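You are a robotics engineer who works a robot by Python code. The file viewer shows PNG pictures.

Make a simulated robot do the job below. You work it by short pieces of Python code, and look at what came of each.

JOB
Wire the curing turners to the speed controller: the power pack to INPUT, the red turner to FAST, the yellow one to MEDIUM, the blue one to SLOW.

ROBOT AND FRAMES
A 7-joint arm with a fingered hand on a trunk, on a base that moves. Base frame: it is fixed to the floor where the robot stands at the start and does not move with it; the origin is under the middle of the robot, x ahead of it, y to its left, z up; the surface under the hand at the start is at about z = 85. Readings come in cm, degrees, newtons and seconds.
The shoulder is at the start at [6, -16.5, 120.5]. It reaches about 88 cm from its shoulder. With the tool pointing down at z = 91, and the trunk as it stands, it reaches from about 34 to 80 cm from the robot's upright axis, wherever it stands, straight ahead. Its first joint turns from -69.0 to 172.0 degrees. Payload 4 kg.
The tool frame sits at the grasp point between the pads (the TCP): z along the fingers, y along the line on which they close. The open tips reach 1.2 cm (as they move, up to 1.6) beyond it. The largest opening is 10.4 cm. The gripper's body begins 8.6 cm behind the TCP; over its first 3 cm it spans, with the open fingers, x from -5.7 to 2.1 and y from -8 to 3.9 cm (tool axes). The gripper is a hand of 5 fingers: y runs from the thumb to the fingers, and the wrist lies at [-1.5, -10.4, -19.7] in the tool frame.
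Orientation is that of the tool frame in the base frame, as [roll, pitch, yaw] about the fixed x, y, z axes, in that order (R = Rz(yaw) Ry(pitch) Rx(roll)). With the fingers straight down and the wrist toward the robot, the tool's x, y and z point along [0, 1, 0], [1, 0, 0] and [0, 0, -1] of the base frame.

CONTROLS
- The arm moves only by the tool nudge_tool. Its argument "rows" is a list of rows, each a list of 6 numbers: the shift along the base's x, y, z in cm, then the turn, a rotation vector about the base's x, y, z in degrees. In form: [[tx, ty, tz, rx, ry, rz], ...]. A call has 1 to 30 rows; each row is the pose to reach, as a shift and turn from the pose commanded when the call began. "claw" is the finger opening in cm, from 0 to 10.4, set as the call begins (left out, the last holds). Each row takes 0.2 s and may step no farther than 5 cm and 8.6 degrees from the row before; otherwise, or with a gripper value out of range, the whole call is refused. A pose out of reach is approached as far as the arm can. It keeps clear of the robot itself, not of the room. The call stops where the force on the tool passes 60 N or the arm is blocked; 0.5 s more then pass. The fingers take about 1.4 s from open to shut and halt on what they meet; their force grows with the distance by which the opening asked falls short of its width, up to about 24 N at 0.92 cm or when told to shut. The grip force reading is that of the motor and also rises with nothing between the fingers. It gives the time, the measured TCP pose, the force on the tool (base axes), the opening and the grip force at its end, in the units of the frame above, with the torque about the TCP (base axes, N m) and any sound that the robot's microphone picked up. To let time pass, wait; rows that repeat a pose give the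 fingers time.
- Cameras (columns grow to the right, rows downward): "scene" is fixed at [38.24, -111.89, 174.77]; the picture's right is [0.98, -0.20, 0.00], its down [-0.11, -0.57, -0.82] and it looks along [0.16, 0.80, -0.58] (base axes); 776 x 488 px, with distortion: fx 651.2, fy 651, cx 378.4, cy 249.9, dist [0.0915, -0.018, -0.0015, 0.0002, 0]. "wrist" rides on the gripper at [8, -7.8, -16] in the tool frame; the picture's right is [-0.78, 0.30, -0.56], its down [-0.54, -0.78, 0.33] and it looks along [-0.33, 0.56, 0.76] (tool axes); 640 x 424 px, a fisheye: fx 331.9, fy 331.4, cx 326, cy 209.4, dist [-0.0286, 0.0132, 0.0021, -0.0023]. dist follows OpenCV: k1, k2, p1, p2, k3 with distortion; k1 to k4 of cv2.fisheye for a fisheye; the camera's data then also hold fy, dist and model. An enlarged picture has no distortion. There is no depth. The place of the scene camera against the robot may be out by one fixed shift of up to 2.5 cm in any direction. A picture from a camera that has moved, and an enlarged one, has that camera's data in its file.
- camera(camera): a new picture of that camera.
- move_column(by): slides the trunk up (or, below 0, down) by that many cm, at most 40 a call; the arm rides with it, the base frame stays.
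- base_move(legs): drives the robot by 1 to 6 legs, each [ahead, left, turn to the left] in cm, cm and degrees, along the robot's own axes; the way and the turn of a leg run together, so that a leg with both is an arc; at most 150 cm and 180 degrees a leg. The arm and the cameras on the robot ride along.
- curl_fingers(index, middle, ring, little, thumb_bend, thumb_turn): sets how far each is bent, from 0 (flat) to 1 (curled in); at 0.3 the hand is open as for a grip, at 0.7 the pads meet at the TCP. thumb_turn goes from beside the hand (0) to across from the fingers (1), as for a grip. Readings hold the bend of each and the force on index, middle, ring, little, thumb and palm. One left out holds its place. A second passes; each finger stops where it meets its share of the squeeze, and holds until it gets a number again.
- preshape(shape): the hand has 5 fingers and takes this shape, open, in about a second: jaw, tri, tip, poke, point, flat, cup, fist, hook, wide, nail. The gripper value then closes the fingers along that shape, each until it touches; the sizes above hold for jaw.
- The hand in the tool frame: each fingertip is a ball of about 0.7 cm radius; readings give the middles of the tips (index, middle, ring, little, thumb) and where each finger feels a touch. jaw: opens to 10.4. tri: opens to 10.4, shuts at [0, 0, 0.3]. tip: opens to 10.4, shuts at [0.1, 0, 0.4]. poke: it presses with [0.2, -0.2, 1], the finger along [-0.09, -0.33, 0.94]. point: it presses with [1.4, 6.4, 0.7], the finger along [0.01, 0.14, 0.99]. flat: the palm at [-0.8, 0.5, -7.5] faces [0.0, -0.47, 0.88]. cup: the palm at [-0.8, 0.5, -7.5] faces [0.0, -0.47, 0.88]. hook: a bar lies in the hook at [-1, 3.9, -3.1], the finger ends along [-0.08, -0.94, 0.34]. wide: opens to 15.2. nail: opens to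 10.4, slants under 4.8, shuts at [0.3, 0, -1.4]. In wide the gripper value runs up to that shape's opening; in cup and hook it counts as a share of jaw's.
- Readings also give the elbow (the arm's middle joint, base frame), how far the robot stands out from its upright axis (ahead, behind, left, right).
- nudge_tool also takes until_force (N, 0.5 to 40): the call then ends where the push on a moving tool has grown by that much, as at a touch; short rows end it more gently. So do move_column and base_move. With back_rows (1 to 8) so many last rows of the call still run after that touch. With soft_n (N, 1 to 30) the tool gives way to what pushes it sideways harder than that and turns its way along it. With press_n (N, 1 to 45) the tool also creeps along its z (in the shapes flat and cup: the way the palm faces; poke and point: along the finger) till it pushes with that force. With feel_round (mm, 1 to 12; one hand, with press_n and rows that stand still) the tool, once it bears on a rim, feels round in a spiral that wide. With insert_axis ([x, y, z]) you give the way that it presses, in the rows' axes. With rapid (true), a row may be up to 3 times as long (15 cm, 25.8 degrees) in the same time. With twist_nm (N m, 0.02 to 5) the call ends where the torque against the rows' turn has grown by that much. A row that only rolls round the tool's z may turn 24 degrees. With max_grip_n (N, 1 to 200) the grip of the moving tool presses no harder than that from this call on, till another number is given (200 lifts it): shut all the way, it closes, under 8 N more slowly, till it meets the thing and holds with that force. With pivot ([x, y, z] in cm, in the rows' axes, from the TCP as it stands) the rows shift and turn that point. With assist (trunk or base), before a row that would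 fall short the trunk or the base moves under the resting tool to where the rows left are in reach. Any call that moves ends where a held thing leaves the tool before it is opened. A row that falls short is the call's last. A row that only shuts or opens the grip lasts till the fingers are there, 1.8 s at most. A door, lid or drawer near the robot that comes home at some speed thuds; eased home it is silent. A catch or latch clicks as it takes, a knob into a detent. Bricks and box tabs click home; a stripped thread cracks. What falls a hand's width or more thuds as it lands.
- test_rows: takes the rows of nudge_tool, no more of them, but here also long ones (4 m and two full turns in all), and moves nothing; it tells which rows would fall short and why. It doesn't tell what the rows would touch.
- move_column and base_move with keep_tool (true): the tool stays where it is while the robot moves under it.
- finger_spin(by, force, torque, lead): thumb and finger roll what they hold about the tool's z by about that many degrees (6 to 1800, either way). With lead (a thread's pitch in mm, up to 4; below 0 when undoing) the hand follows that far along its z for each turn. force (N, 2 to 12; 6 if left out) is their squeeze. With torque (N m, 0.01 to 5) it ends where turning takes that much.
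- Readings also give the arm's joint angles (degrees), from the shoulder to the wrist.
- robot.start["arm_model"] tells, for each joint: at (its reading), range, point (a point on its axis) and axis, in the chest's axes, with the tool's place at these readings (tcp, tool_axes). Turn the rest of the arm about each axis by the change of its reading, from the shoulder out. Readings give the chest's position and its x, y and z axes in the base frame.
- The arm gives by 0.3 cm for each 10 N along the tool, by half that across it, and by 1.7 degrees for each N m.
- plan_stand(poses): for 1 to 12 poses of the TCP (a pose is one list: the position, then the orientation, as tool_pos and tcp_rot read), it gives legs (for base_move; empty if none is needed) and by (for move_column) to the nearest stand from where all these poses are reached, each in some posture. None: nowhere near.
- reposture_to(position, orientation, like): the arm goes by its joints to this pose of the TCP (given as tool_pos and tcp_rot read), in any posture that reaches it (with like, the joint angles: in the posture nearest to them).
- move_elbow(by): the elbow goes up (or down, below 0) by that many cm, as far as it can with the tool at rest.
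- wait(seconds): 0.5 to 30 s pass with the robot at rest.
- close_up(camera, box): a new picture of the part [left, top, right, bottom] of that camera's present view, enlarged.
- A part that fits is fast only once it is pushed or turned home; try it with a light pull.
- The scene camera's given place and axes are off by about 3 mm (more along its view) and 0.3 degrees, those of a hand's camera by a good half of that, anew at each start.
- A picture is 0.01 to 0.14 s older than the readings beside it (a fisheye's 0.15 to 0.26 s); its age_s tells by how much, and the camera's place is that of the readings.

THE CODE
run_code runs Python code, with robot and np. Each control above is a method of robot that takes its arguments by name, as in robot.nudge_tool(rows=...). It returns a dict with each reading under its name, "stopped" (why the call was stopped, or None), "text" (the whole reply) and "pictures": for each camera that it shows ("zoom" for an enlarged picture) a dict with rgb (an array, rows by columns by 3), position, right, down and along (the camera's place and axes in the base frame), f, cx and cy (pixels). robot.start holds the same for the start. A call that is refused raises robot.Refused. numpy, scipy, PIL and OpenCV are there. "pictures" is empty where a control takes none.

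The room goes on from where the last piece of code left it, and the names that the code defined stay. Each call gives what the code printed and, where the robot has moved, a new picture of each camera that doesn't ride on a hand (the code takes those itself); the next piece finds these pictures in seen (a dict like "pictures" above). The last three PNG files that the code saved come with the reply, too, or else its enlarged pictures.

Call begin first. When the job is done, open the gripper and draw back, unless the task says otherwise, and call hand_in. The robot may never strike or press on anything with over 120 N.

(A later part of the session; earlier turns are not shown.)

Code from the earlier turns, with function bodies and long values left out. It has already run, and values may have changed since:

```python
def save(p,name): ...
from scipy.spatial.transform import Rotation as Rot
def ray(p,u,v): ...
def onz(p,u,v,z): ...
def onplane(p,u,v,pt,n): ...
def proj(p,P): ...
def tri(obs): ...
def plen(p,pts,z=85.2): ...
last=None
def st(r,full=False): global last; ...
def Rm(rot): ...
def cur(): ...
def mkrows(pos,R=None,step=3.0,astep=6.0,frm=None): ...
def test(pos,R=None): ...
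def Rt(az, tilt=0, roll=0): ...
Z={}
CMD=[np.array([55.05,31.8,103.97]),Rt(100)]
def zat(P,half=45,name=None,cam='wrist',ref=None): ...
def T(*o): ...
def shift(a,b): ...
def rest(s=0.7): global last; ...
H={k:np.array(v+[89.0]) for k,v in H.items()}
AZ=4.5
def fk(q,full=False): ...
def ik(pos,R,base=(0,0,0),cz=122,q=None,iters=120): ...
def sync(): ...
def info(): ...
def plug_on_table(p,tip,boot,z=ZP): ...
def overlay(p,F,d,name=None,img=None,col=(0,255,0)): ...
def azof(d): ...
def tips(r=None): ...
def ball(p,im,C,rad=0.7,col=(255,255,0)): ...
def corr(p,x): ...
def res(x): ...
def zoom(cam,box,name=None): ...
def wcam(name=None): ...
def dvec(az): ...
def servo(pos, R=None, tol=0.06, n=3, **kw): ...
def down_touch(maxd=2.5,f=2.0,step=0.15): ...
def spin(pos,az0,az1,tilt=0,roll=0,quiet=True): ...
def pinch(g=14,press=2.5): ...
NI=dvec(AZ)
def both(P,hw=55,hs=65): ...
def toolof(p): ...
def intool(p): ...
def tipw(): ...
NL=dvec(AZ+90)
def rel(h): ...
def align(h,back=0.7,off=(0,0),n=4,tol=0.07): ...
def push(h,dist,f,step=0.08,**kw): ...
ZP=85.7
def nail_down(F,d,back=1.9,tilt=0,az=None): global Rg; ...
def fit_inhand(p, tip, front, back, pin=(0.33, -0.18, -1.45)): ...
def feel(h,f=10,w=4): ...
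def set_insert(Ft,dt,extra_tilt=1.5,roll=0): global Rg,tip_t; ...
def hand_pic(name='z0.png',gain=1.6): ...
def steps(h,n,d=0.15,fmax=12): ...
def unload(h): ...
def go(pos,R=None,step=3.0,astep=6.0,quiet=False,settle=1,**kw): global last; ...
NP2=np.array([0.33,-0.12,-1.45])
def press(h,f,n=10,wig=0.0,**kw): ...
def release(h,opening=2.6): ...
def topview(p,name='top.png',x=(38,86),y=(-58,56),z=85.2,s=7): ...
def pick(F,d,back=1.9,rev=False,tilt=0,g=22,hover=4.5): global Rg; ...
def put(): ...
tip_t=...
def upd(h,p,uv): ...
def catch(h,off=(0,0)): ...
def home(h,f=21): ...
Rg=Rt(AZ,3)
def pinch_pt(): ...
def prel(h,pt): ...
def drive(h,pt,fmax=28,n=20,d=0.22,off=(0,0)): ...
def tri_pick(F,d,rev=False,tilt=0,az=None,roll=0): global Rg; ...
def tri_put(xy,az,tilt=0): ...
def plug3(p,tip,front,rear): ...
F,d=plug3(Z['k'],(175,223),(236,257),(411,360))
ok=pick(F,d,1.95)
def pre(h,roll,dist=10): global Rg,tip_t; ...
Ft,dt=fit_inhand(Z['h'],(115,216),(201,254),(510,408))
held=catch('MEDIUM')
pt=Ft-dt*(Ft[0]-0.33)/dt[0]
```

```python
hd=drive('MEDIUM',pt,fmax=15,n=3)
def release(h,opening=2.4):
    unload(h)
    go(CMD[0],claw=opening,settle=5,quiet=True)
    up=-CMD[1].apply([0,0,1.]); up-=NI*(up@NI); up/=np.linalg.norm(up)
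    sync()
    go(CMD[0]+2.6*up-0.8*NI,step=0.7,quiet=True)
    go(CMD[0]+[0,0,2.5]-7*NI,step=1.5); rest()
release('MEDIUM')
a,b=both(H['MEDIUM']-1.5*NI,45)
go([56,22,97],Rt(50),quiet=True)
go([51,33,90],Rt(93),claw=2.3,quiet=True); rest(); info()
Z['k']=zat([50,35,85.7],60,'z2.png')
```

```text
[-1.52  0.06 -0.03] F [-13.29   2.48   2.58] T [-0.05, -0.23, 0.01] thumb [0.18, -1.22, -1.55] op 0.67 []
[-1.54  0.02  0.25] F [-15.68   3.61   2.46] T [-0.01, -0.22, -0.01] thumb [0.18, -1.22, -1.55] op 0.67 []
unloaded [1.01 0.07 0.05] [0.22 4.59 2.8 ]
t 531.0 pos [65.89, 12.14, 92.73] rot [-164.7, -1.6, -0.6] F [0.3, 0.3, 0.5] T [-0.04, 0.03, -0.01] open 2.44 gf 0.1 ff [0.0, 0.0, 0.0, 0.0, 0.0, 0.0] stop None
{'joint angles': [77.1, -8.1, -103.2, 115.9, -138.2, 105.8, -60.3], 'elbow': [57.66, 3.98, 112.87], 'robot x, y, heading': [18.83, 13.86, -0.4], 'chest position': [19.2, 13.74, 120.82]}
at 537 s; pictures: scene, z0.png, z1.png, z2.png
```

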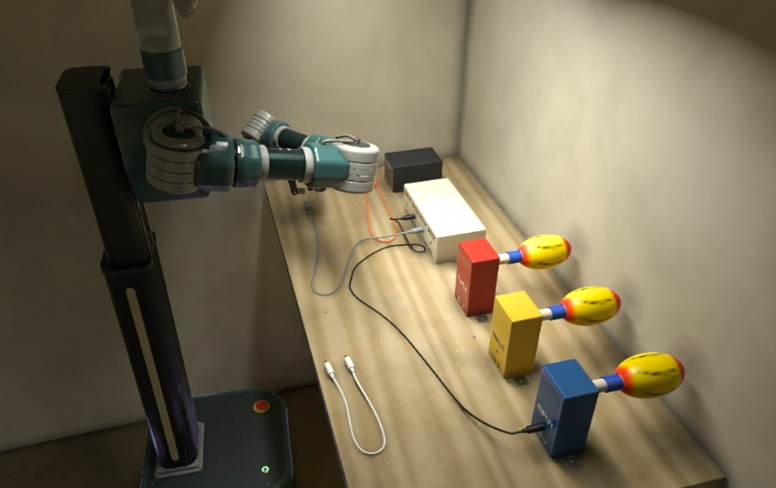

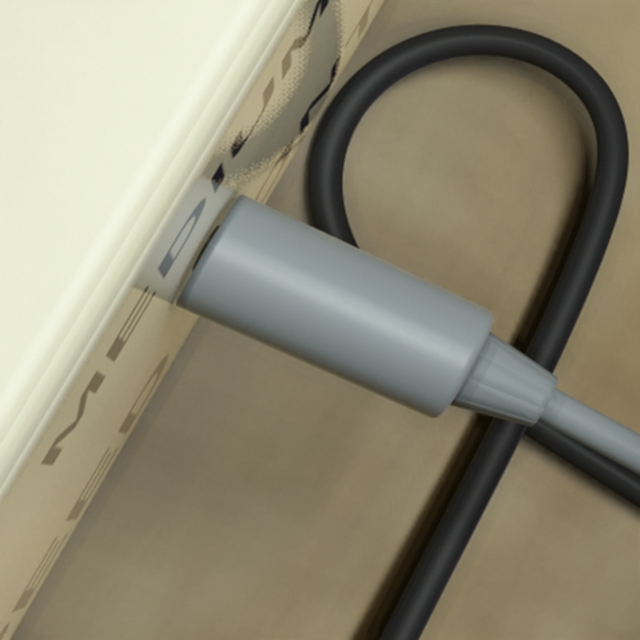

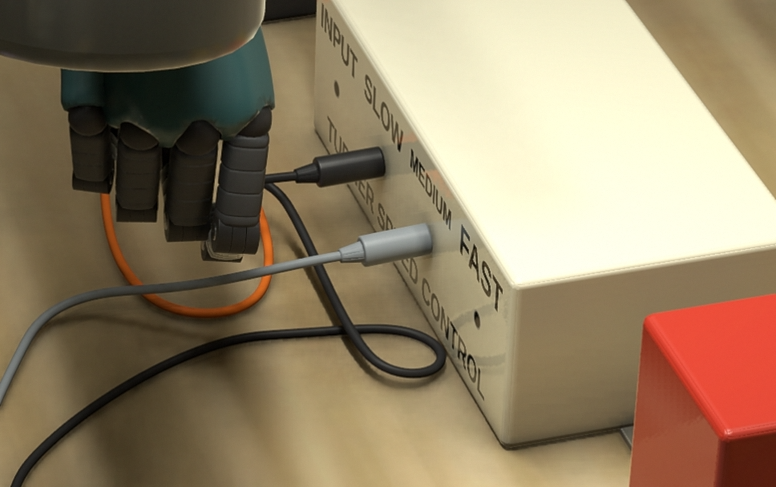

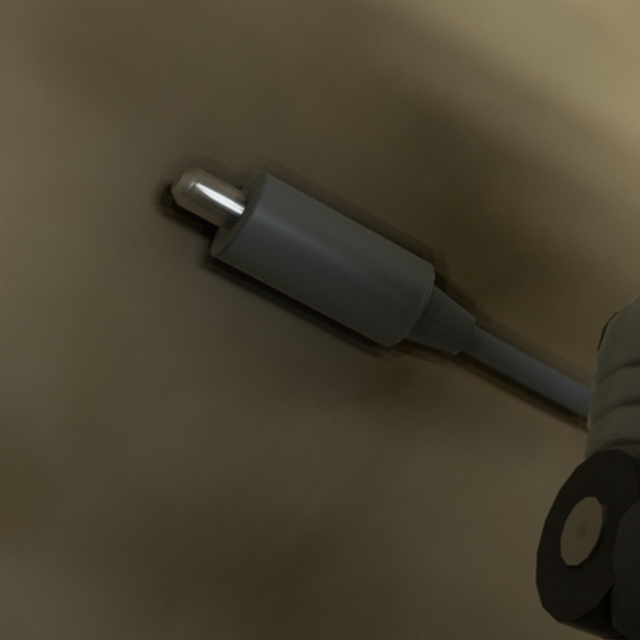

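```python
F,d=plug_on_table(Z['k'],(174,186),(467,337),ZP)
st(robot.move_column(by=5,keep_tool=True)); sync(); info()
ok=pick(F,d,2.05)
if ok:
    go([52,28,96],Rt(80),step=1.5,quiet=True)
    go([56,8,101],Rt(35),step=1.5,astep=4); info()
    go([60,-12,97],Rt(5),step=1.5,astep=4); info(); rest()
```

```text
front [50.08 36.83 85.7 ] az 94.2 len 4.65
t 538.6 pos [50.92, 32.89, 90.09] rot [179.8, 0.3, 92.7] F [0.4, -0.6, -0.2] T [0.02, -0.01, -0.02] open 2.25 gf 0.2 ff [0.1, 0.0, 0.1, 0.1, 0.0, 0.0] stop None
{'joint angles': [73.6, -8.2, -109.3, 112.4, -143.1, 101.5, -58.8], 'elbow': [56.64, 3.75, 115.35], 'robot x, y, heading': [18.83, 13.86, -0.4], 'chest position': [19.26, 13.92, 125.57]}
t 543.1 pos [50.32, 34.5, 85.48] rot [-179.9, -0.3, 94.3] F [0.2, 0.7, 0.0] T [0.04, -0.01, 0.01] open 2.25 gf 0.1 ff [0.0, 0.0, 0.0, 0.0, 0.0, 0.1] stop None
t 546.2 pos [50.3, 34.36, 84.28] rot [-179.9, -0.3, 94.3] F [-0.2, -0.7, 1.5] T [0.01, -0.04, -0.02] open 2.35 gf 0.1 ff [1.9, 0.0, 0.1, 0.0, 0.0, 0.0] stop stopped in row 13: the force on the tool changed by as much as was asked; the commanded pose now lies on the row's line, as far along as the tool got
stopped in row 13: the force on the tool changed by as much as was asked; the commanded pose now lies on the row's line, as far along as the tool got
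front in tool [ 2.27 -0.19 -1.27]
t 548.0 pos [50.42, 34.59, 84.41] rot [-179.9, -0.4, 94.3] F [0.2, 0.6, 2.5] T [0.05, -0.05, 0.0] open 2.39 gf 0.0 ff [3.1, 0.1, 0.1, 0.0, 0.0, 0.0] stop None
t 550.2 pos [50.33, 34.39, 84.31] rot [-179.9, -0.4, 94.2] F [0.8, 0.4, 2.5] T [0.01, -0.05, -0.03] open 0.81 gf 10.3 ff [10.6, 0.1, 0.0, 0.1, 8.3, 0.1] stop None
[[0.4, 0.98, -1.49], [-0.83, -0.25, -5.79], [-2.5, -0.62, -6.4], [-3.67, -0.56, -6.89], [0.22, -1.32, -1.65]] [[0.44, 0.68, -1.26], None, None, None, [0.36, -0.79, -1.39]]
t 555.9 pos [50.27, 34.49, 87.8] rot [-179.9, -0.3, 94.3] F [0.2, 0.0, 0.0] T [0.0, 0.01, -0.03] open 0.6 gf 21.7 ff [19.9, 0.0, 0.0, 0.1, 19.5, 0.1] stop None
[0.41, 0.83, -1.42] [0.25, -1.23, -1.5] [[0.33, 0.58, -1.34], None, None, None, [0.3, -0.68, -1.42]]
t 562.0 pos [55.92, 8.17, 100.89] rot [-180.0, 0.4, 34.7] F [-0.1, -0.3, 0.1] T [-0.02, -0.01, -0.03] open 0.57 gf 21.7 ff [21.4, 0.1, 0.0, 0.0, 20.4, 0.0] stop None
{'joint angles': [109.3, 16.9, -117.8, 131.7, -98.6, 97.9, -13.2], 'elbow': [56.28, -11.03, 135.84], 'robot x, y, heading': [18.83, 13.86, -0.4], 'chest position': [19.25, 13.68, 125.93]}
t 565.2 pos [59.97, -12.04, 96.84] rot [-179.8, 0.3, 5.0] F [-0.4, 0.5, -1.1] T [0.0, 0.04, -0.02] open 0.57 gf 22.1 ff [21.3, 0.0, 0.0, 0.0, 20.4, 0.0] stop None
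{'joint angles': [109.3, 49.5, -131.5, 125.8, -108.4, 96.0, -19.5], 'elbow': [46.99, -27.94, 132.07], 'robot x, y, heading': [18.83, 13.86, -0.4], 'chest position': [19.22, 13.4, 125.75]}
at 566 s; pictures: scene, z0.png
```

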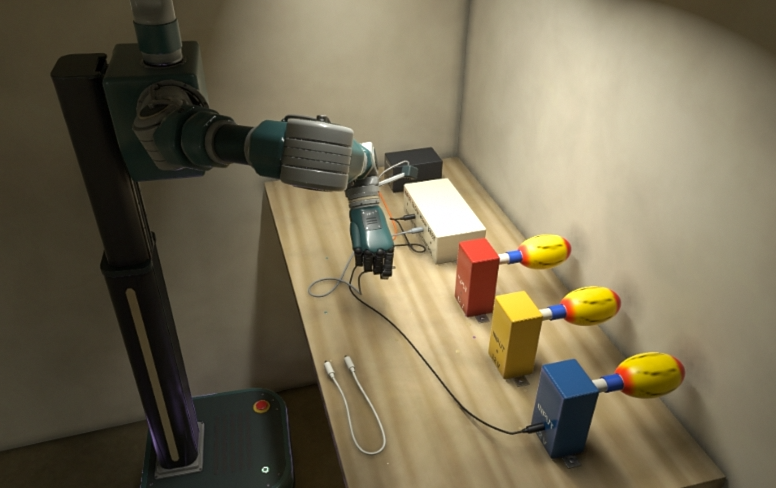

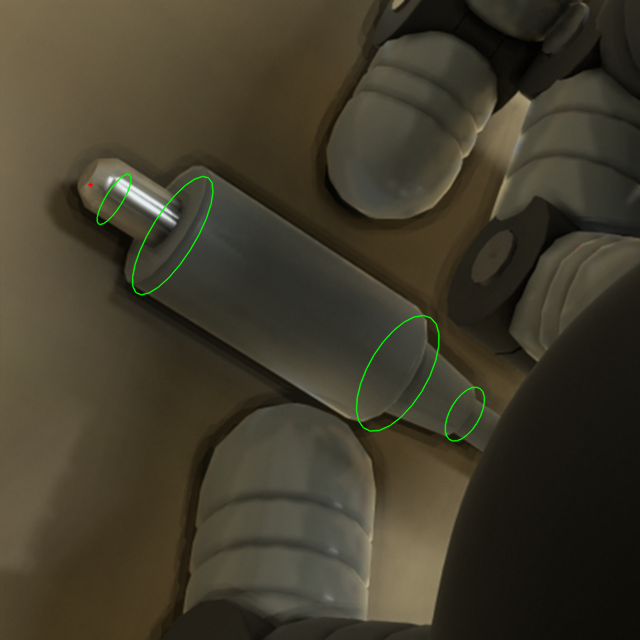

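```python
pre('yellow',0)
```

```text
t 570.1 pos [65.95, -30.14, 88.96] rot [-180.0, -2.0, 4.4] F [0.6, 0.2, 0.4] T [-0.02, -0.01, 0.01] open 0.57 gf 22.0 ff [21.4, 0.1, 0.0, 0.0, 20.6, 0.0] stop None
{'joint angles': [96.4, 68.1, -126.6, 102.9, -127.6, 81.0, -47.3], 'elbow': [39.09, -33.56, 125.11], 'robot x, y, heading': [18.83, 13.86, -0.4], 'chest position': [19.28, 13.34, 124.72]}
at 571 s; pictures: scene, w0.png, z1.png
```

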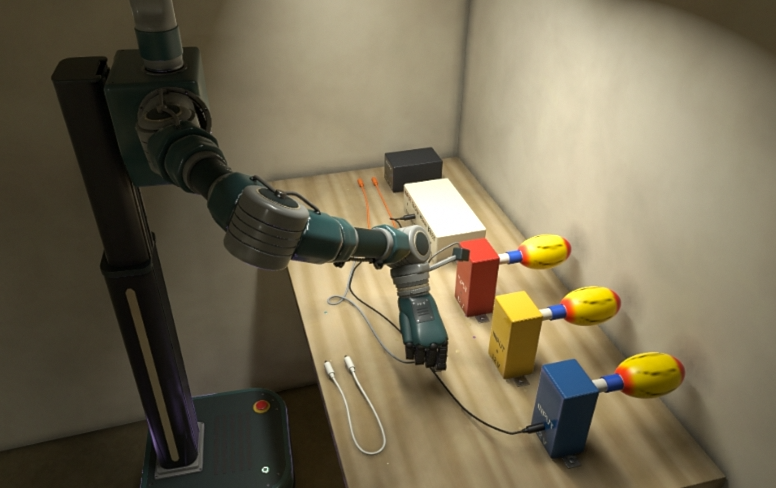

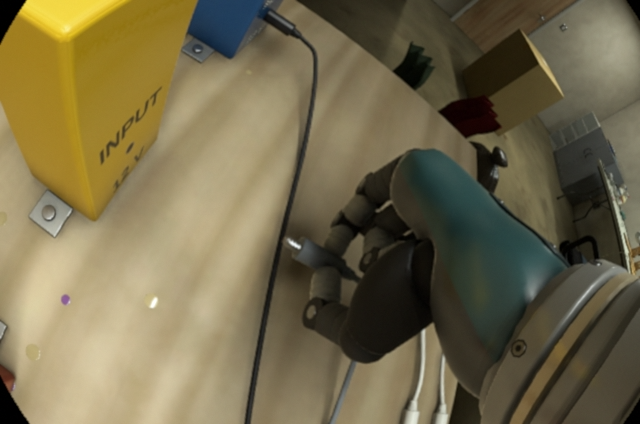

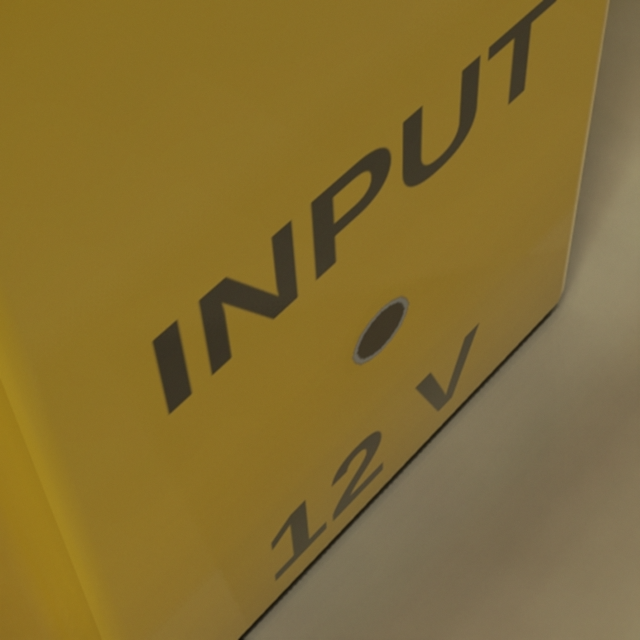

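```python
upd('yellow',Z['sock'],(381,330))
go(H['yellow']-3.4*NI-Rg.apply(tip_t)+[0,0,0.5],step=1.2,quiet=True)
align('yellow',3.0,n=1); info(); print(last['mean force'])
Z['h']=hand_pic(); print(last['fingertips'])
```

```text
yellow [ 78.88 -29.16  89.  ] shift axial,lateral -0.03 -0.26
aligned [-3.15  0.07 -0.06] [-180.0, -2.0, 4.4]
{'joint angles': [92.4, 57.7, -123.1, 87.7, -122.5, 77.3, -51.5], 'elbow': [44.64, -30.68, 123.74], 'robot x, y, heading': [18.83, 13.86, -0.4], 'chest position': [19.26, 13.49, 124.04]}
[0.54, -0.18, -0.02]
[[0.41, 0.83, -1.42], [-0.84, -0.21, -5.94], [-2.51, -0.41, -6.56], [-3.76, -0.62, -7.05], [0.33, -1.17, -1.49]]
at 575 s; pictures: scene, z0.png
```

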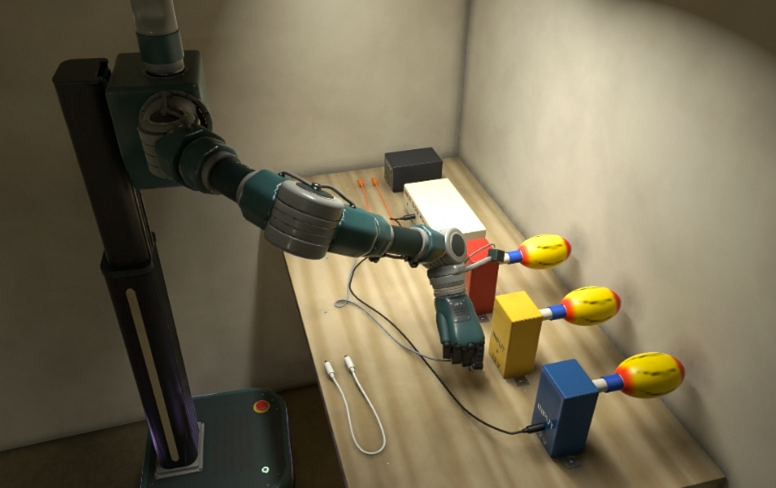

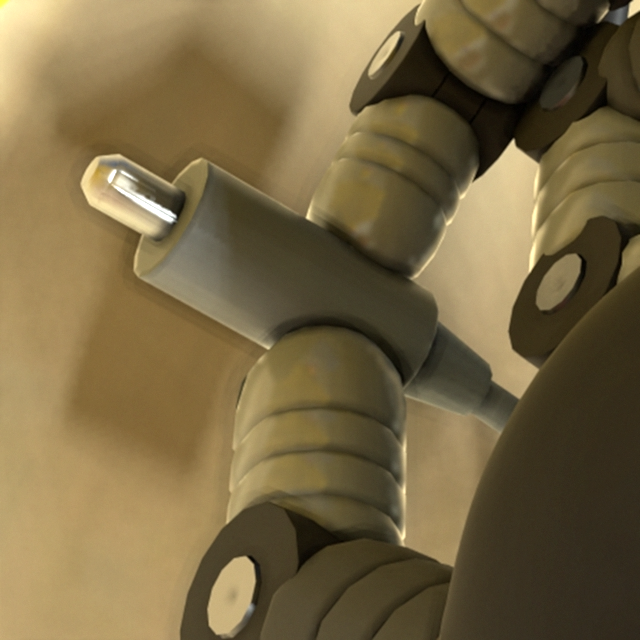

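```python
def insert(h,tip,front,back,roll=0,extra=0,fmax=18.5):
    global Ft,dt,pt
    Ft,dt=fit_inhand(Z['h'],tip,front,back)
    set_insert(Ft,dt,extra_tilt=extra,roll=roll)
    held=catch(h)
    pt=Ft-dt*(Ft[0]-0.33)/dt[0]; print(pt)
    hd=False
    if held:
        go(CMD[0]+0.3*NI,quiet=True); rest(0.5)
        hd=drive(h,pt,fmax=fmax,n=10)
        if hd: drive(h,pt,fmax=14,n=3)
    return held,hd
held,hd=insert('yellow',(85,176),(171,218),(484,397),extra=0.5)
if hd:
    release('yellow'); a,b=both(H['yellow']-1.5*NI,45)
```

```text
front [ 2.26 -0.26 -1.21] dir [0.99 0.01 0.1 ] tip [ 3.2  -0.25 -1.11] res [ 0.1 -1.2  0.1  0.9 -1.2  0.5  0.1  1.1  0.  -0.8]
tip_t [ 3.2  -0.25 -1.11] plug dir [1.   0.08 0.01] yaw 0.5 pitch 6.0
aligned [-0.79  0.04  0.01] [-179.9, -6.3, 4.9]
t 581.1 pos [75.96, -29.83, 87.52] rot [-180.0, -6.4, 5.2] F [-0.7, 1.2, 0.8] T [0.0, -0.01, 0.02] open 0.55 gf 21.8 ff [22.1, 0.1, 0.0, 0.1, 21.6, 0.0] stop stopped in row 16: the force on the tool changed by as much as was asked; the commanded pose now lies on the row's line, as far along as the tool got
rel [ 0.09 -0.15 -0.02] None []
touch [ 0.09 -0.18 -0.  ] [-1.77, 1.29, -0.09]
[ 0.14 -0.32 -0.02] F [-2.45  1.62  0.11] open 0.55 [21.7, 0.1, 0.0, 0.1, 22.2, 0.0] [] []
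[ 0.15 -0.34 -0.03] F [-3.26  1.48 -0.16] open 0.55 [21.7, 0.1, 0.0, 0.0, 22.2, 0.1] [] []
[ 0.21 -0.29 -0.03] F [-5.05  1.31  0.27] open 0.55 [21.7, 0.1, 0.1, 0.1, 21.9, 0.0] [] []
[ 0.32 -0.39 -0.08] F [-8.19  1.22  0.8 ] open 0.55 [21.5, 0.1, 0.0, 0.0, 22.9, 0.0] [] []
 pull [ 0.33 -0.3  -0.04] [-5.84 -0.39  0.63]
 pull [ 0.3  -0.29 -0.03] [-4.24  0.93  0.69]
 pull [ 0.2  -0.26  0.07] [-2.79  2.66  0.37]
 pull [ 0.19 -0.15  0.12] [-1.89  2.96  0.36]
 pull [-0.05 -0.18  0.12] [0.69 2.43 0.29]
 pull [-0.06 -0.01  0.08] [-0.18  2.72 -0.61]
 pull [-0.35 -0.11  0.06] [-0.08  0.15  0.04]
held False
[ 0.33 -0.28 -1.41]
at 594 s; pictures: scene
```

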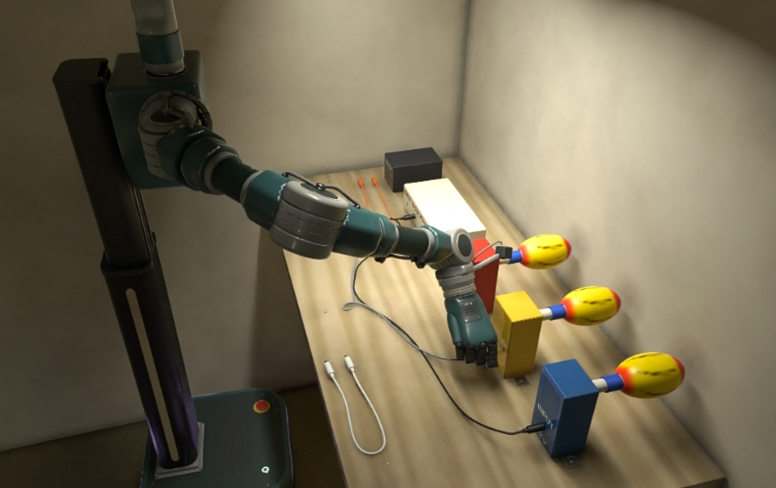

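```python
go(CMD[0]-3*NI,step=1,quiet=True); sync()
Z['h0']=hand_pic('z2.png')
go([69,-29,89],Rt(-30),step=1.5); rest()
Z['h4']=hand_pic('z0.png')
Z['h4s']=zat(np.array(last['tool_pos'])+[0,0,2],45,'z1.png',cam='scene')
```

```text
t 597.3 pos [68.87, -29.07, 89.05] rot [179.9, 0.1, -30.0] F [-0.1, 0.1, 0.3] T [-0.01, 0.0, 0.01] open 0.55 gf 21.9 ff [19.9, 0.0, 0.1, 0.1, 19.7, 0.0] stop None
at 598 s; pictures: scene, z2.png, z0.png, z1.png
```

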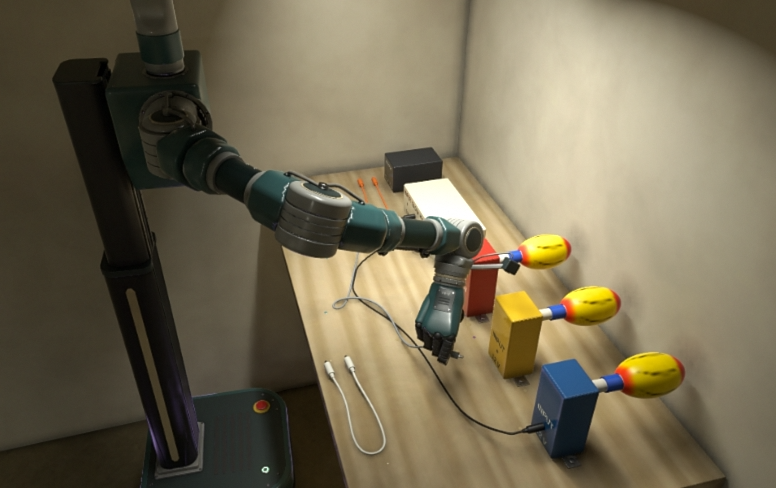

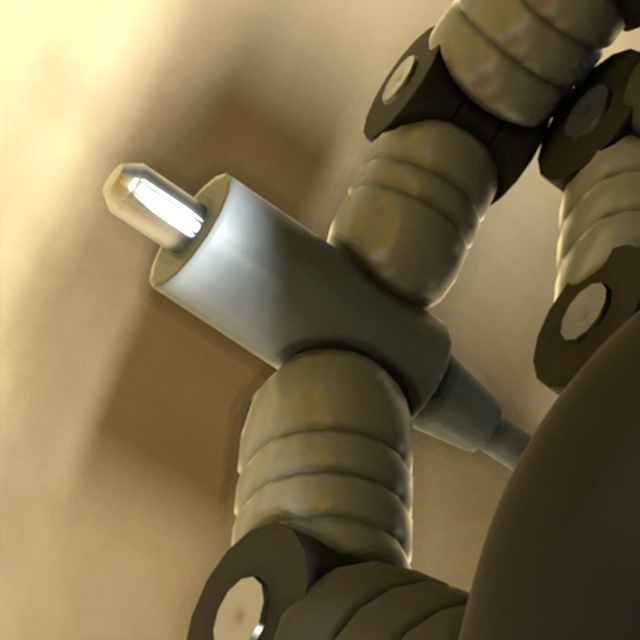

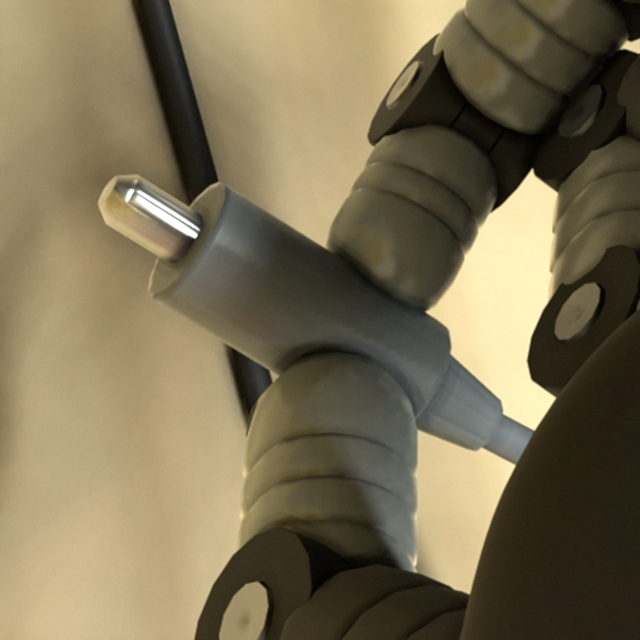

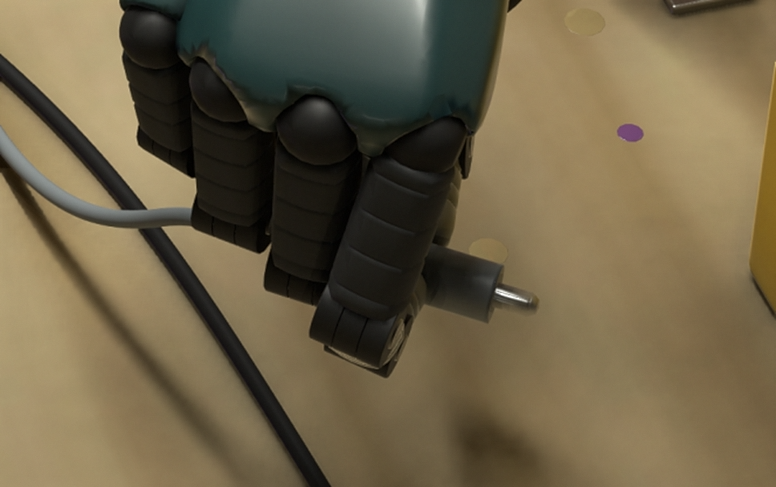

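```python
p1,R1=toolof(Z['h4'])
for nm,wa,sa in [('tip',(103,194),(538,305)),('front',(187,241),(497,294))]:
    X,e=T(('h4',)+wa,('h4s',)+sa);print(nm,R1.inv().apply(X-p1),e)
Ft,dt=fit_inhand(Z['h4'],(103,194),(187,241),(493,431))
overlay(Z['h4s'],p1+R1.apply(Ft),R1.apply(dt),'z1.png')
set_insert(Ft,dt,extra_tilt=0)
go(H['yellow']-6*NI-Rg.apply(tip_t),Rg,step=1.5,quiet=True)
align('yellow',3.0,n=1)
Z['h']=hand_pic()
zs=zat(H['yellow'],30,'z2.png',cam='scene'); print(proj(zs,H['yellow']))
```

```text
tip [ 3.19 -0.2  -1.14] [0.046, 0.046]
front [ 2.27 -0.19 -1.2 ] [0.022, 0.022]
front [ 2.31 -0.23 -1.25] dir [1.   0.03 0.07] tip [ 3.26 -0.2  -1.18] res [ 0.  -0.9  0.1  0.6 -1.4  0.7  0.2  0.7  0.1 -0.7]
tip_t [ 3.26 -0.2  -1.18] plug dir [ 1.    0.08 -0.  ] yaw 1.8 pitch 4.1
aligned [-2.94  0.01  0.01] [179.7, -4.3, 6.4]
[[382.72 247.49]]
at 602 s; pictures: scene, z1.png, z0.png, z2.png
```

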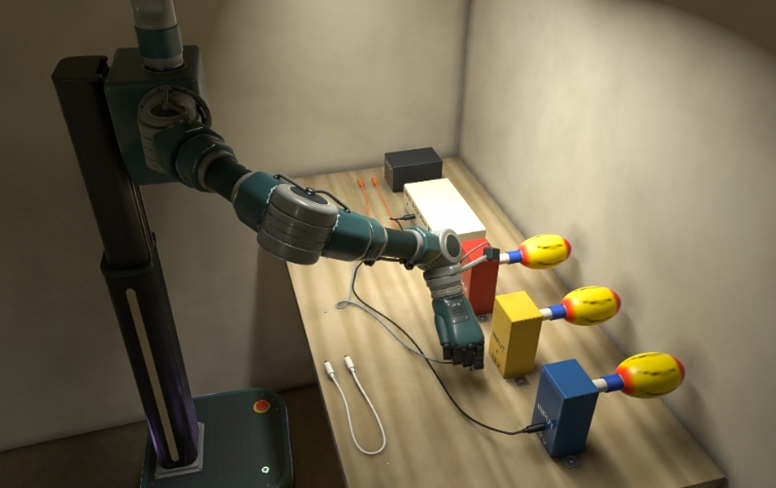

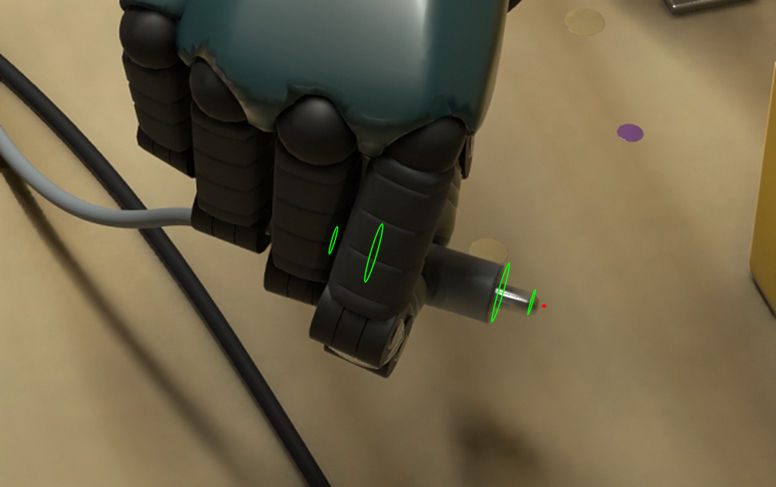

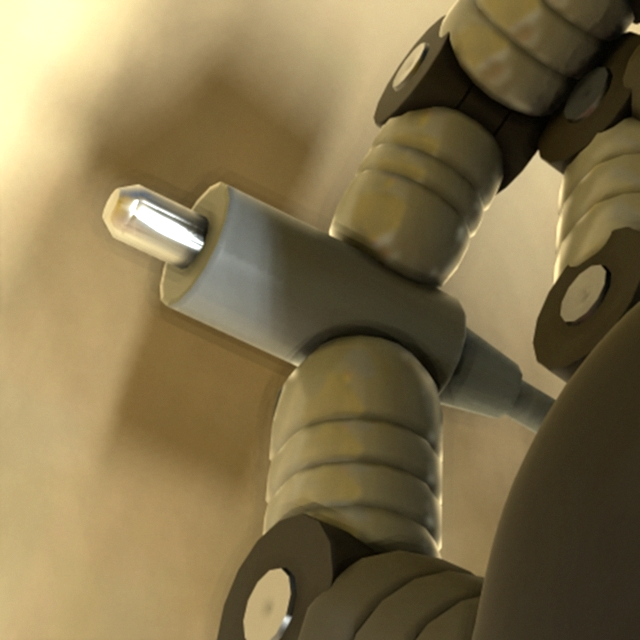

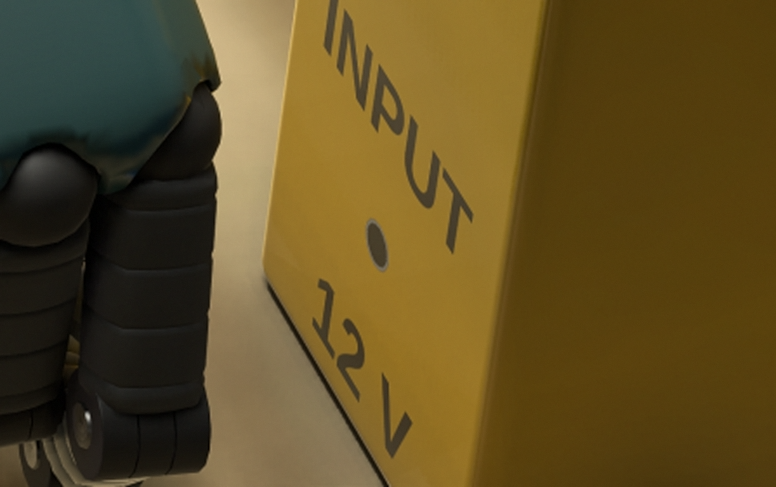

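```python
def catch(h,off=(0,0)):
    align(h,0.9,off)
    for i in range(14):
        e=rel(h)-[0,off[0],off[1]]
        c=-0.55*(e[1]*NL+e[2]*np.array([0,0,1.]))
        ax=0.2 if (np.hypot(e[1],e[2])<0.14 or e[0]>-0.05 or e[0]<-0.55) else 0.04
        go(CMD[0]+c+ax*NI,quiet=True); rest(0.5); f=np.array(last['mean force'])
        print(' in',rel(h),np.array([f@NI,f@NL,f[2]]))
        if f@NI<-6: break
    held=False
    for i in range(7):
        go(CMD[0]-0.15*NI,quiet=True); rest(0.5); f=np.array(last['mean force']); print(' pull',rel(h),f)
        if f@NI>1.5: held=True; break
    print('held',held); return held
held,hd=insert('yellow',(106,207),(193,244),(515,397),extra=0)
if hd:
    release('yellow'); a,b=both(H['yellow']-1.5*NI,45)
```

```text
front [ 2.22 -0.4  -1.21] dir [ 0.99 -0.07  0.1 ] tip [ 3.16 -0.46 -1.12] res [-0.4 -1.   0.4  0.7 -1.2  0.5 -0.4  1.  -0.1 -0.6]
tip_t [ 3.16 -0.46 -1.12] plug dir [ 1.    0.08 -0.  ] yaw -3.8 pitch 5.9
aligned [-0.96 -0.05 -0.08] [179.9, -6.0, 0.7]
 in [-0.8   0.01 -0.16] [ 0.23  0.3  -0.47]
 in [-0.52 -0.02 -0.06] [-0.06  0.57  0.09]
 in [-0.28 -0.06  0.02] [-0.69  0.36  0.08]
 in [-0.12  0.14 -0.02] [-0.34  0.01 -0.26]
 in [-0.19  0.07  0.1 ] [-0.05  0.49 -0.08]
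 in [ 0.09  0.13 -0.16] [-2.42  1.18  0.24]
 in [ 0.11  0.   -0.05] [-4.1   1.22  0.03]
 in [ 0.15  0.   -0.01] [-5.14  0.39 -0.27]
 in [ 0.26 -0.03 -0.  ] [-6.4   1.    0.08]
 pull [0.35 0.07 0.14] [-4.96 -0.07  0.11]
 pull [0.32 0.11 0.1 ] [-2.66  1.06  0.29]
 pull [0.31 0.17 0.1 ] [-0.35  1.89  0.15]
 pull [0.28 0.13 0.16] [ 1.78  3.09 -0.28]
held True
[ 0.33 -0.27 -1.41]
[-2.73  0.13  0.05] F [-1.19  2.2   0.21] T [-0.04, -0.03, 0.08] thumb [0.28, -1.34, -1.48] op 0.59 []
[-2.54 -0.13 -0.13] F [-6.61  3.72  1.07] T [-0.05, -0.13, 0.12] thumb [0.28, -1.34, -1.48] op 0.6 []
[-2.47  0.02 -0.07] F [-8.5   2.57  0.45] T [0.02, -0.13, 0.06] thumb [0.19, -1.3, -1.43] op 0.6 []
[-2.35 -0.03  0.04] F [-10.84   1.54   0.45] T [-0.06, -0.11, 0.1] thumb [0.15, -1.2, -1.51] op 0.59 []
[-2.25 -0.06  0.09] F [-12.64   1.7    1.05] T [0.01, -0.14, 0.06] thumb [0.15, -1.2, -1.51] op 0.59 []
[-2.2  -0.09  0.01] F [-14.87   1.97   2.17] T [-0.02, -0.23, 0.07] thumb [0.07, -1.15, -1.5] op 0.59 []
[-1.91 -0.13  0.04] F [-15.68   0.99   1.54] T [-0.02, -0.23, 0.0] thumb [-0.18, -1.28, -1.55] op 0.57 []
[-1.89 -0.18 -0.06] F [-17.6    0.22   1.87] T [-0.01, -0.26, -0.02] thumb [-0.21, -1.13, -1.58] op 0.57 []
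[-1.64 -0.08  0.08] F [-18.71  -0.62   1.56] T [0.04, -0.27, -0.06] thumb [-0.27, -1.02, -1.57] op 0.56 []
at 633 s; pictures: scene
```

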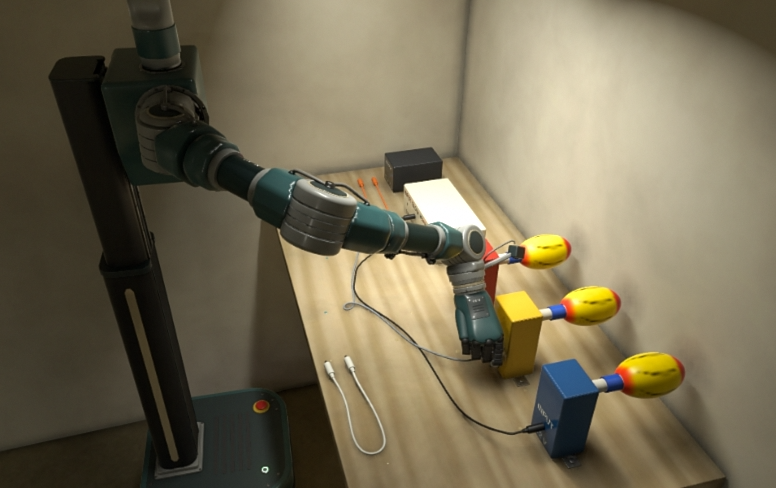

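```python
release('yellow'); a,b=both(H['yellow']-1.5*NI,45)
```

```text
unloaded [0.84 0.25 0.11] [-0.68 -2.66 -0.09]
t 643.6 pos [68.89, -29.9, 92.76] rot [179.8, -6.1, 0.6] F [-0.9, 0.5, -0.6] T [0.03, 0.0, -0.02] open 2.49 gf 0.0 ff [0.0, 0.0, 0.0, 0.0, 0.0, 0.1] stop None
at 644 s; pictures: scene, z0.png, z1.png
```

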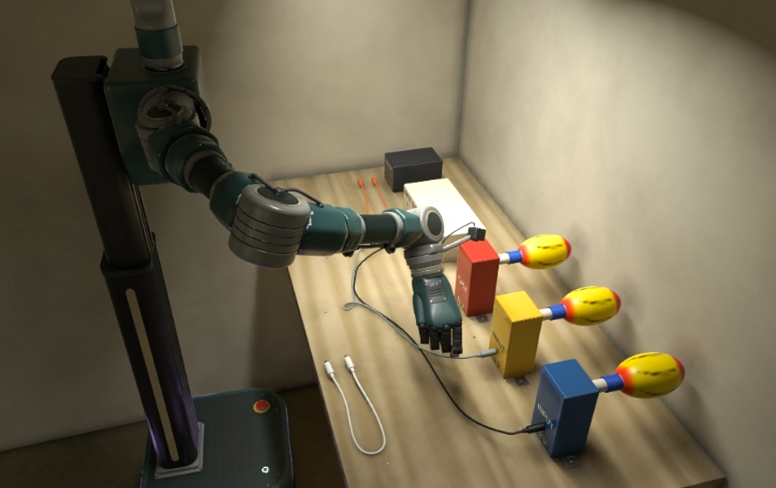

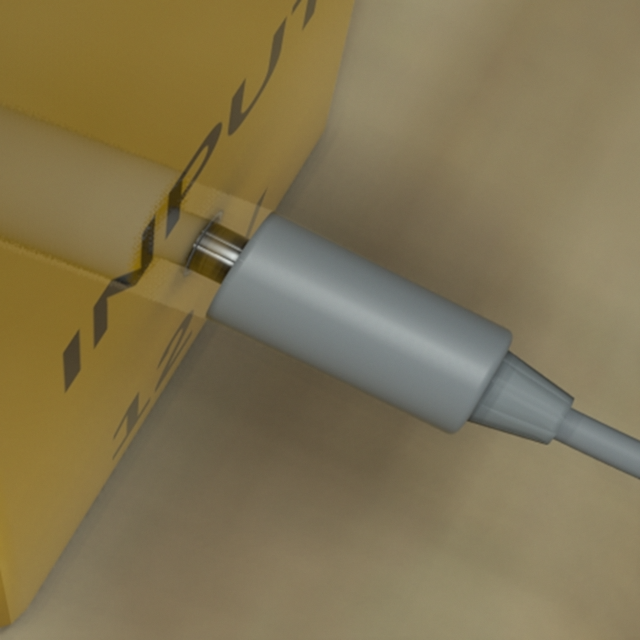

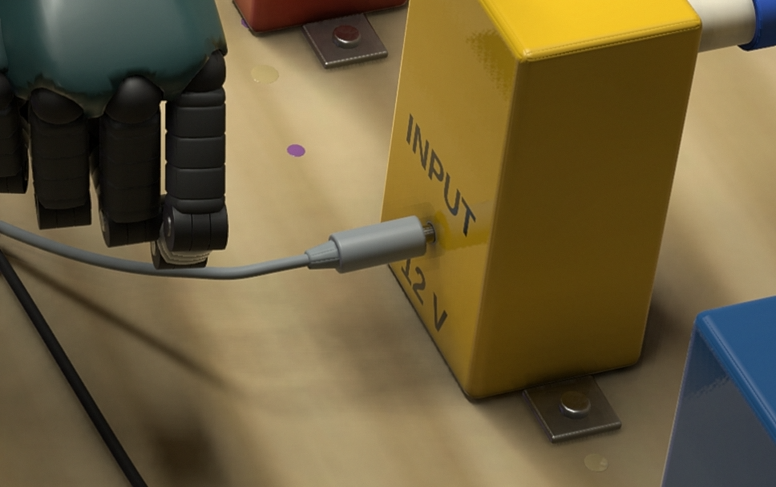

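```python
def boot_push(h,a,b,fr,rr,hh,roll=0,fmax=26):
    global Rg,pt
    if b is not None:
        Fc,e=tri([(a,)+fr[0],(b,)+fr[1]]);Rr,e2=tri([(a,)+rr[0],(b,)+rr[1]]);Hh,e3=tri([(a,)+hh[0],(b,)+hh[1]])
    else:
        Hh=onz(a,*hh,89.0);Fc=onz(a,*fr,88.95);Rr=onz(a,*rr,88.68);e=e2=e3=None
    d=(Fc-Rr)/np.linalg.norm(Fc-Rr)
    print(Fc,e,Rr,e2,Hh,e3,'gap',(Hh-Fc)@NI,'dir',d,azof(d),'H',H[h])
    H[h]=np.array([Hh[0],Hh[1],89.0])
    Rg=Rot.from_rotvec(NI*np.radians(roll))*Rt(AZ,3)
    up=Rot.from_rotvec(NI*np.radians(roll)).apply([0,0,1.])
    Pp=Rr-0.62*d
    sync()
    go(Pp+[-1.5,0,0]+3.5*up-Rg.apply(NP2),Rg,step=1.5,quiet=True)
    servo(Pp-Rg.apply(NP2),Rg,step=0.8,n=2)
    robot.nudge_tool(rows=[[0]*6]*8,claw=0,max_grip_n=6)
    st(robot.nudge_tool(rows=[[0]*6]*5,claw=0,max_grip_n=20)); rest(0.5); print(last['mean force'],last['fingertips'][0],last['fingertips'][4],last.get('touch'))
    pt=np.array([0.33,(last['fingertips'][0][1]+last['fingertips'][4][1])/2,-1.48])
    e=prel(h,pt); print(e)
    go(CMD[0]-0.7*(e[1]*NL+e[2]*np.array([0,0,1.])),step=0.15,quiet=True); rest(0.5)
    hd=drive(h,pt,fmax=fmax)
    if hd: drive(h,pt,fmax=15,n=4)
    return hd
hd=boot_push('yellow',a,b,((243,263),(419,236)),((483,382),(337,254)),((203,246),(431,233)))
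release('yellow'); a,b=both(H['yellow']-1.5*NI,45)
```

```text
[ 78.45 -29.17  89.  ] [0.058, 0.058] [ 75.73 -29.28  88.82] [0.062, 0.062] [ 78.86 -29.13  89.02] [0.06, 0.06] gap 0.4136719197893698 dir [1.   0.04 0.07] 2.2267045972791544 H [ 78.88 -29.16  89.  ]
t 649.2 pos [74.92, -29.44, 87.3] rot [-179.8, -2.8, 4.2] F [0.0, -0.5, 0.2] T [0.01, -0.03, 0.02] open 2.49 gf 0.2 ff [0.0, 0.0, 0.0, 0.0, 0.0, 0.0] stop None
t 653.3 pos [74.83, -29.37, 87.18] rot [-179.7, -2.8, 4.1] F [-2.9, -0.8, -0.4] T [0.02, -0.08, -0.04] open 0.02 gf 19.9 ff [0.0, 0.1, 0.1, 0.0, 0.0, 0.0] stop None
[-3.17, -0.58, 0.18] [0.49, 0.22, -1.42] [0.21, -0.72, -1.61] None
[-3.78  0.31 -0.32]
[-3.76  0.2  -0.05] F [-1.93  2.56 -2.24] T [-0.1, 0.01, 0.01] thumb [0.33, -0.61, -1.6] op 0.02 []
[-3.85  0.05 -0.09] F [-5.71  2.65 -1.59] T [-0.04, -0.07, 0.04] thumb [0.22, -0.63, -1.69] op 0.02 []
[-3.79 -0.01 -0.09] F [-10.1    3.42  -2.93] T [-0.09, -0.19, 0.0] thumb [0.22, -0.63, -1.69] op 0.02 []
[-3.54 -0.08 -0.1 ] F [-11.28   2.45  -4.01] T [0.0, -0.21, 0.04] thumb [0.08, -0.66, -1.63] op 0.02 []
[-3.42 -0.3  -0.06] F [-13.88   2.18  -6.38] T [-0.06, -0.23, 0.06] thumb [-0.02, -0.57, -1.48] op 0.02 []
[-3.11 -0.05 -0.02] F [-13.6   -0.44  -6.32] T [0.0, -0.22, 0.03] thumb [-0.1, -0.65, -1.48] op 0.02 []
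[-2.7  -0.06 -0.22] F [-9.4   1.09 -8.25] T [0.01, -0.17, 0.0] thumb [-0.1, -0.65, -1.48] op 0.02 []
[-2.68 -0.   -0.08] F [-10.69   1.12 -10.02] T [0.0, -0.12, 0.0] thumb [-0.1, -0.65, -1.48] op 0.02 []
[-2.59 -0.05  0.01] F [-14.27   1.74  -9.43] T [-0.02, -0.22, 0.02] thumb [-0.1, -0.65, -1.48] op 0.02 []
[-2.44  0.02 -0.15] F [-15.99   1.58 -10.  ] T [0.02, -0.22, 0.04] thumb [-0.1, -0.65, -1.48] op 0.02 []
[-2.37  0.05 -0.23] F [-17.65   1.25 -11.26] T [0.0, -0.23, 0.04] thumb [-0.1, -0.65, -1.48] op 0.02 []
[-1.53  0.08 -0.03] F [ -6.54   0.14 -12.62] T [-0.02, -0.05, -0.02] thumb [-0.04, -0.85, -1.27] op 0.02 []
[-1.5   0.05 -0.06] F [ -7.96   1.08 -12.49] T [-0.07, -0.11, -0.05] thumb [-0.04, -0.85, -1.27] op 0.02 []
[-1.52 -0.02 -0.04] F [-11.28   1.39 -14.19] T [-0.07, -0.13, -0.06] thumb [-0.04, -0.85, -1.27] op 0.02 []
[-1.33 -0.06 -0.1 ] F [-15.72   2.38 -12.4 ] T [-0.11, -0.33, -0.04] thumb [-0.04, -0.94, -1.29] op 0.02 []
[-1.52 -0.03 -0.16] F [-20.     2.55 -12.56] T [-0.05, -0.47, -0.01] thumb [-0.04, -0.94, -1.29] op 0.02 []
[-1.4   0.04 -0.09] F [-23.79   2.34 -13.71] T [-0.02, -0.65, -0.01] thumb [-0.19, -0.89, -1.27] op 0.02 []
[-1.27  0.    0.03] F [-26.32   2.1  -15.21] T [-0.03, -0.78, -0.04] thumb [-0.19, -0.89, -1.27] op 0.02 []
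unloaded [1.05 0.2  0.01] [ -0.59  -0.65 -20.46]
t 690.3 pos [69.21, -30.17, 93.58] rot [-180.0, -2.6, 4.7] F [0.6, 0.3, 0.2] T [-0.03, -0.02, 0.03] open 2.48 gf 0.1 ff [0.0, 0.0, 0.1, 0.0, 0.0, 0.0] stop None
at 691 s; pictures: scene, z0.png, z1.png
```

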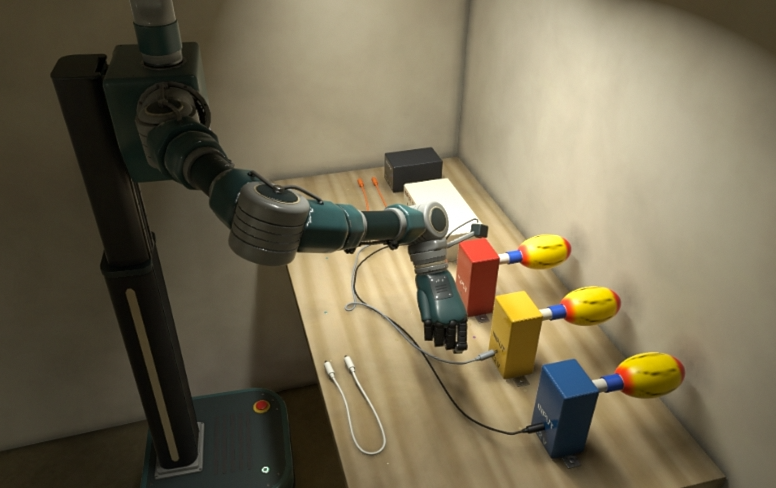

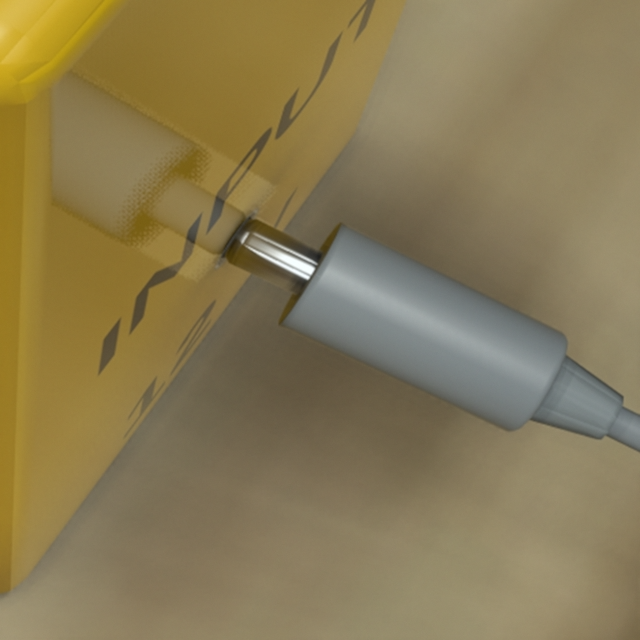

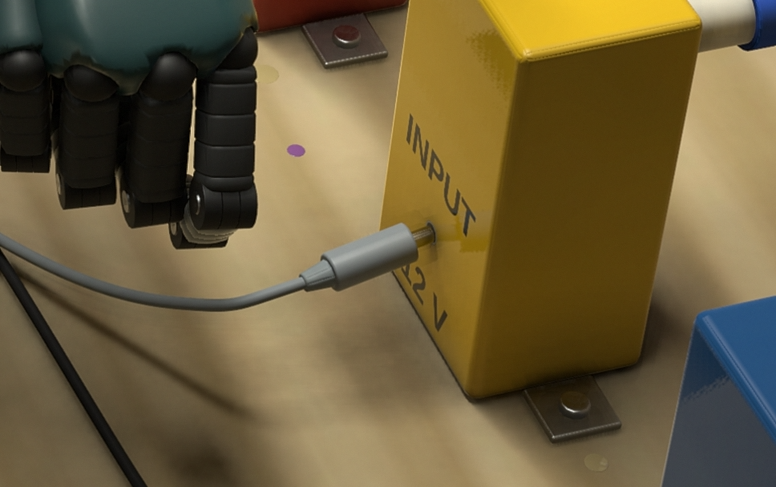

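```python
def drive(h,pt,fmax=28,n=20,d=0.22,off=(0,0),latmax=6,xmax=None):
    hd=False
    for i in range(n):
        e=prel(h,pt)-[0,off[0],off[1]]
        c=-0.6*(e[1]*NL+e[2]*np.array([0,0,1.]))
        CMD[0],CMD[1]=cur()
        r=go(CMD[0]+c+(d*NI if i>0 else 0),quiet=True); hd='heard' in r['text']
        rest(0.5); f=np.array(last['mean force']); hd=hd or 'heard' in last['text']
        print(prel(h,pt),'F',np.array([f@NI,f@NL,f[2]]),'T',last['ft_torque'],'thumb',last['fingertips'][4],'op',last['opening'],'ff',last['finger forces'][0],last['finger forces'][4],[l for l in (r['text']+'\n'+last['text']).split('\n') if 'heard' in l])
        if hd or abs(f@NI)>fmax or r['stopped'] or np.hypot(f@NL,f[2])>latmax or (xmax is not None and prel(h,pt)[0]>xmax): break
    CMD[0],CMD[1]=cur()
    return hd
def measure(h,a,b,fr,rr,hh):
    Fc,e=tri([(a,)+fr[0],(b,)+fr[1]]);Rr,e2=tri([(a,)+rr[0],(b,)+rr[1]]);Hh,e3=tri([(a,)+hh[0],(b,)+hh[1]])
    d=(Fc-Rr)/np.linalg.norm(Fc-Rr)
    print(Fc,e,Rr,e2,Hh,e3,'gap',(Hh-Fc)@NI,'dir',d,azof(d),'H',H[h]); return Fc,Rr,d
Fc,Rr,d=measure('yellow',a,b,((312,275),(410,242)),((540,382),(331,272)),((236,241),(430,233)))
Rg=Rt(AZ,6); Pp=Fc-2.1*d
sync()
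go(Pp+[-1.5,0,3.5]-Rg.apply(NP2),Rg,step=1.5,quiet=True)
servo(Pp-Rg.apply(NP2),Rg,step=0.8,n=2)
robot.nudge_tool(rows=[[0]*6]*8,claw=0,max_grip_n=8)
st(robot.nudge_tool(rows=[[0]*6]*5,claw=0,max_grip_n=30)); rest(0.5); print(last['mean force'],last['fingertips'][0],last['fingertips'][4],last.get('touch'))
```

```text
[ 77.96 -29.39  89.02] [0.045, 0.045] [ 75.28 -29.86  88.69] [0.005, 0.005] [ 78.72 -29.21  89.1 ] [0.001, 0.001] gap 0.7729763636751484 dir [0.98 0.17 0.12] 10.04159736165842 H [ 78.86 -29.13  89.  ]
t 697.0 pos [75.85, -29.79, 87.4] rot [-179.9, -6.1, 4.4] F [-1.0, -0.1, 0.0] T [0.03, -0.04, -0.02] open 2.48 gf 0.0 ff [0.0, 0.0, 0.0, 0.1, 0.0, 0.0] stop None
t 700.8 pos [75.84, -29.78, 87.42] rot [-179.9, -6.2, 4.7] F [0.1, 0.4, -0.1] T [-0.01, -0.02, 0.02] open 0.51 gf 24.4 ff [19.3, 0.1, 0.1, 0.1, 22.0, 0.1] stop None
[-0.29, 0.88, 0.73] [0.51, 0.98, -1.31] [0.21, -1.35, -1.44] [[-0.04, 0.37, -0.76], None, None, None, [0.16, -0.77, -1.1]]
at 701 s; pictures: scene
```

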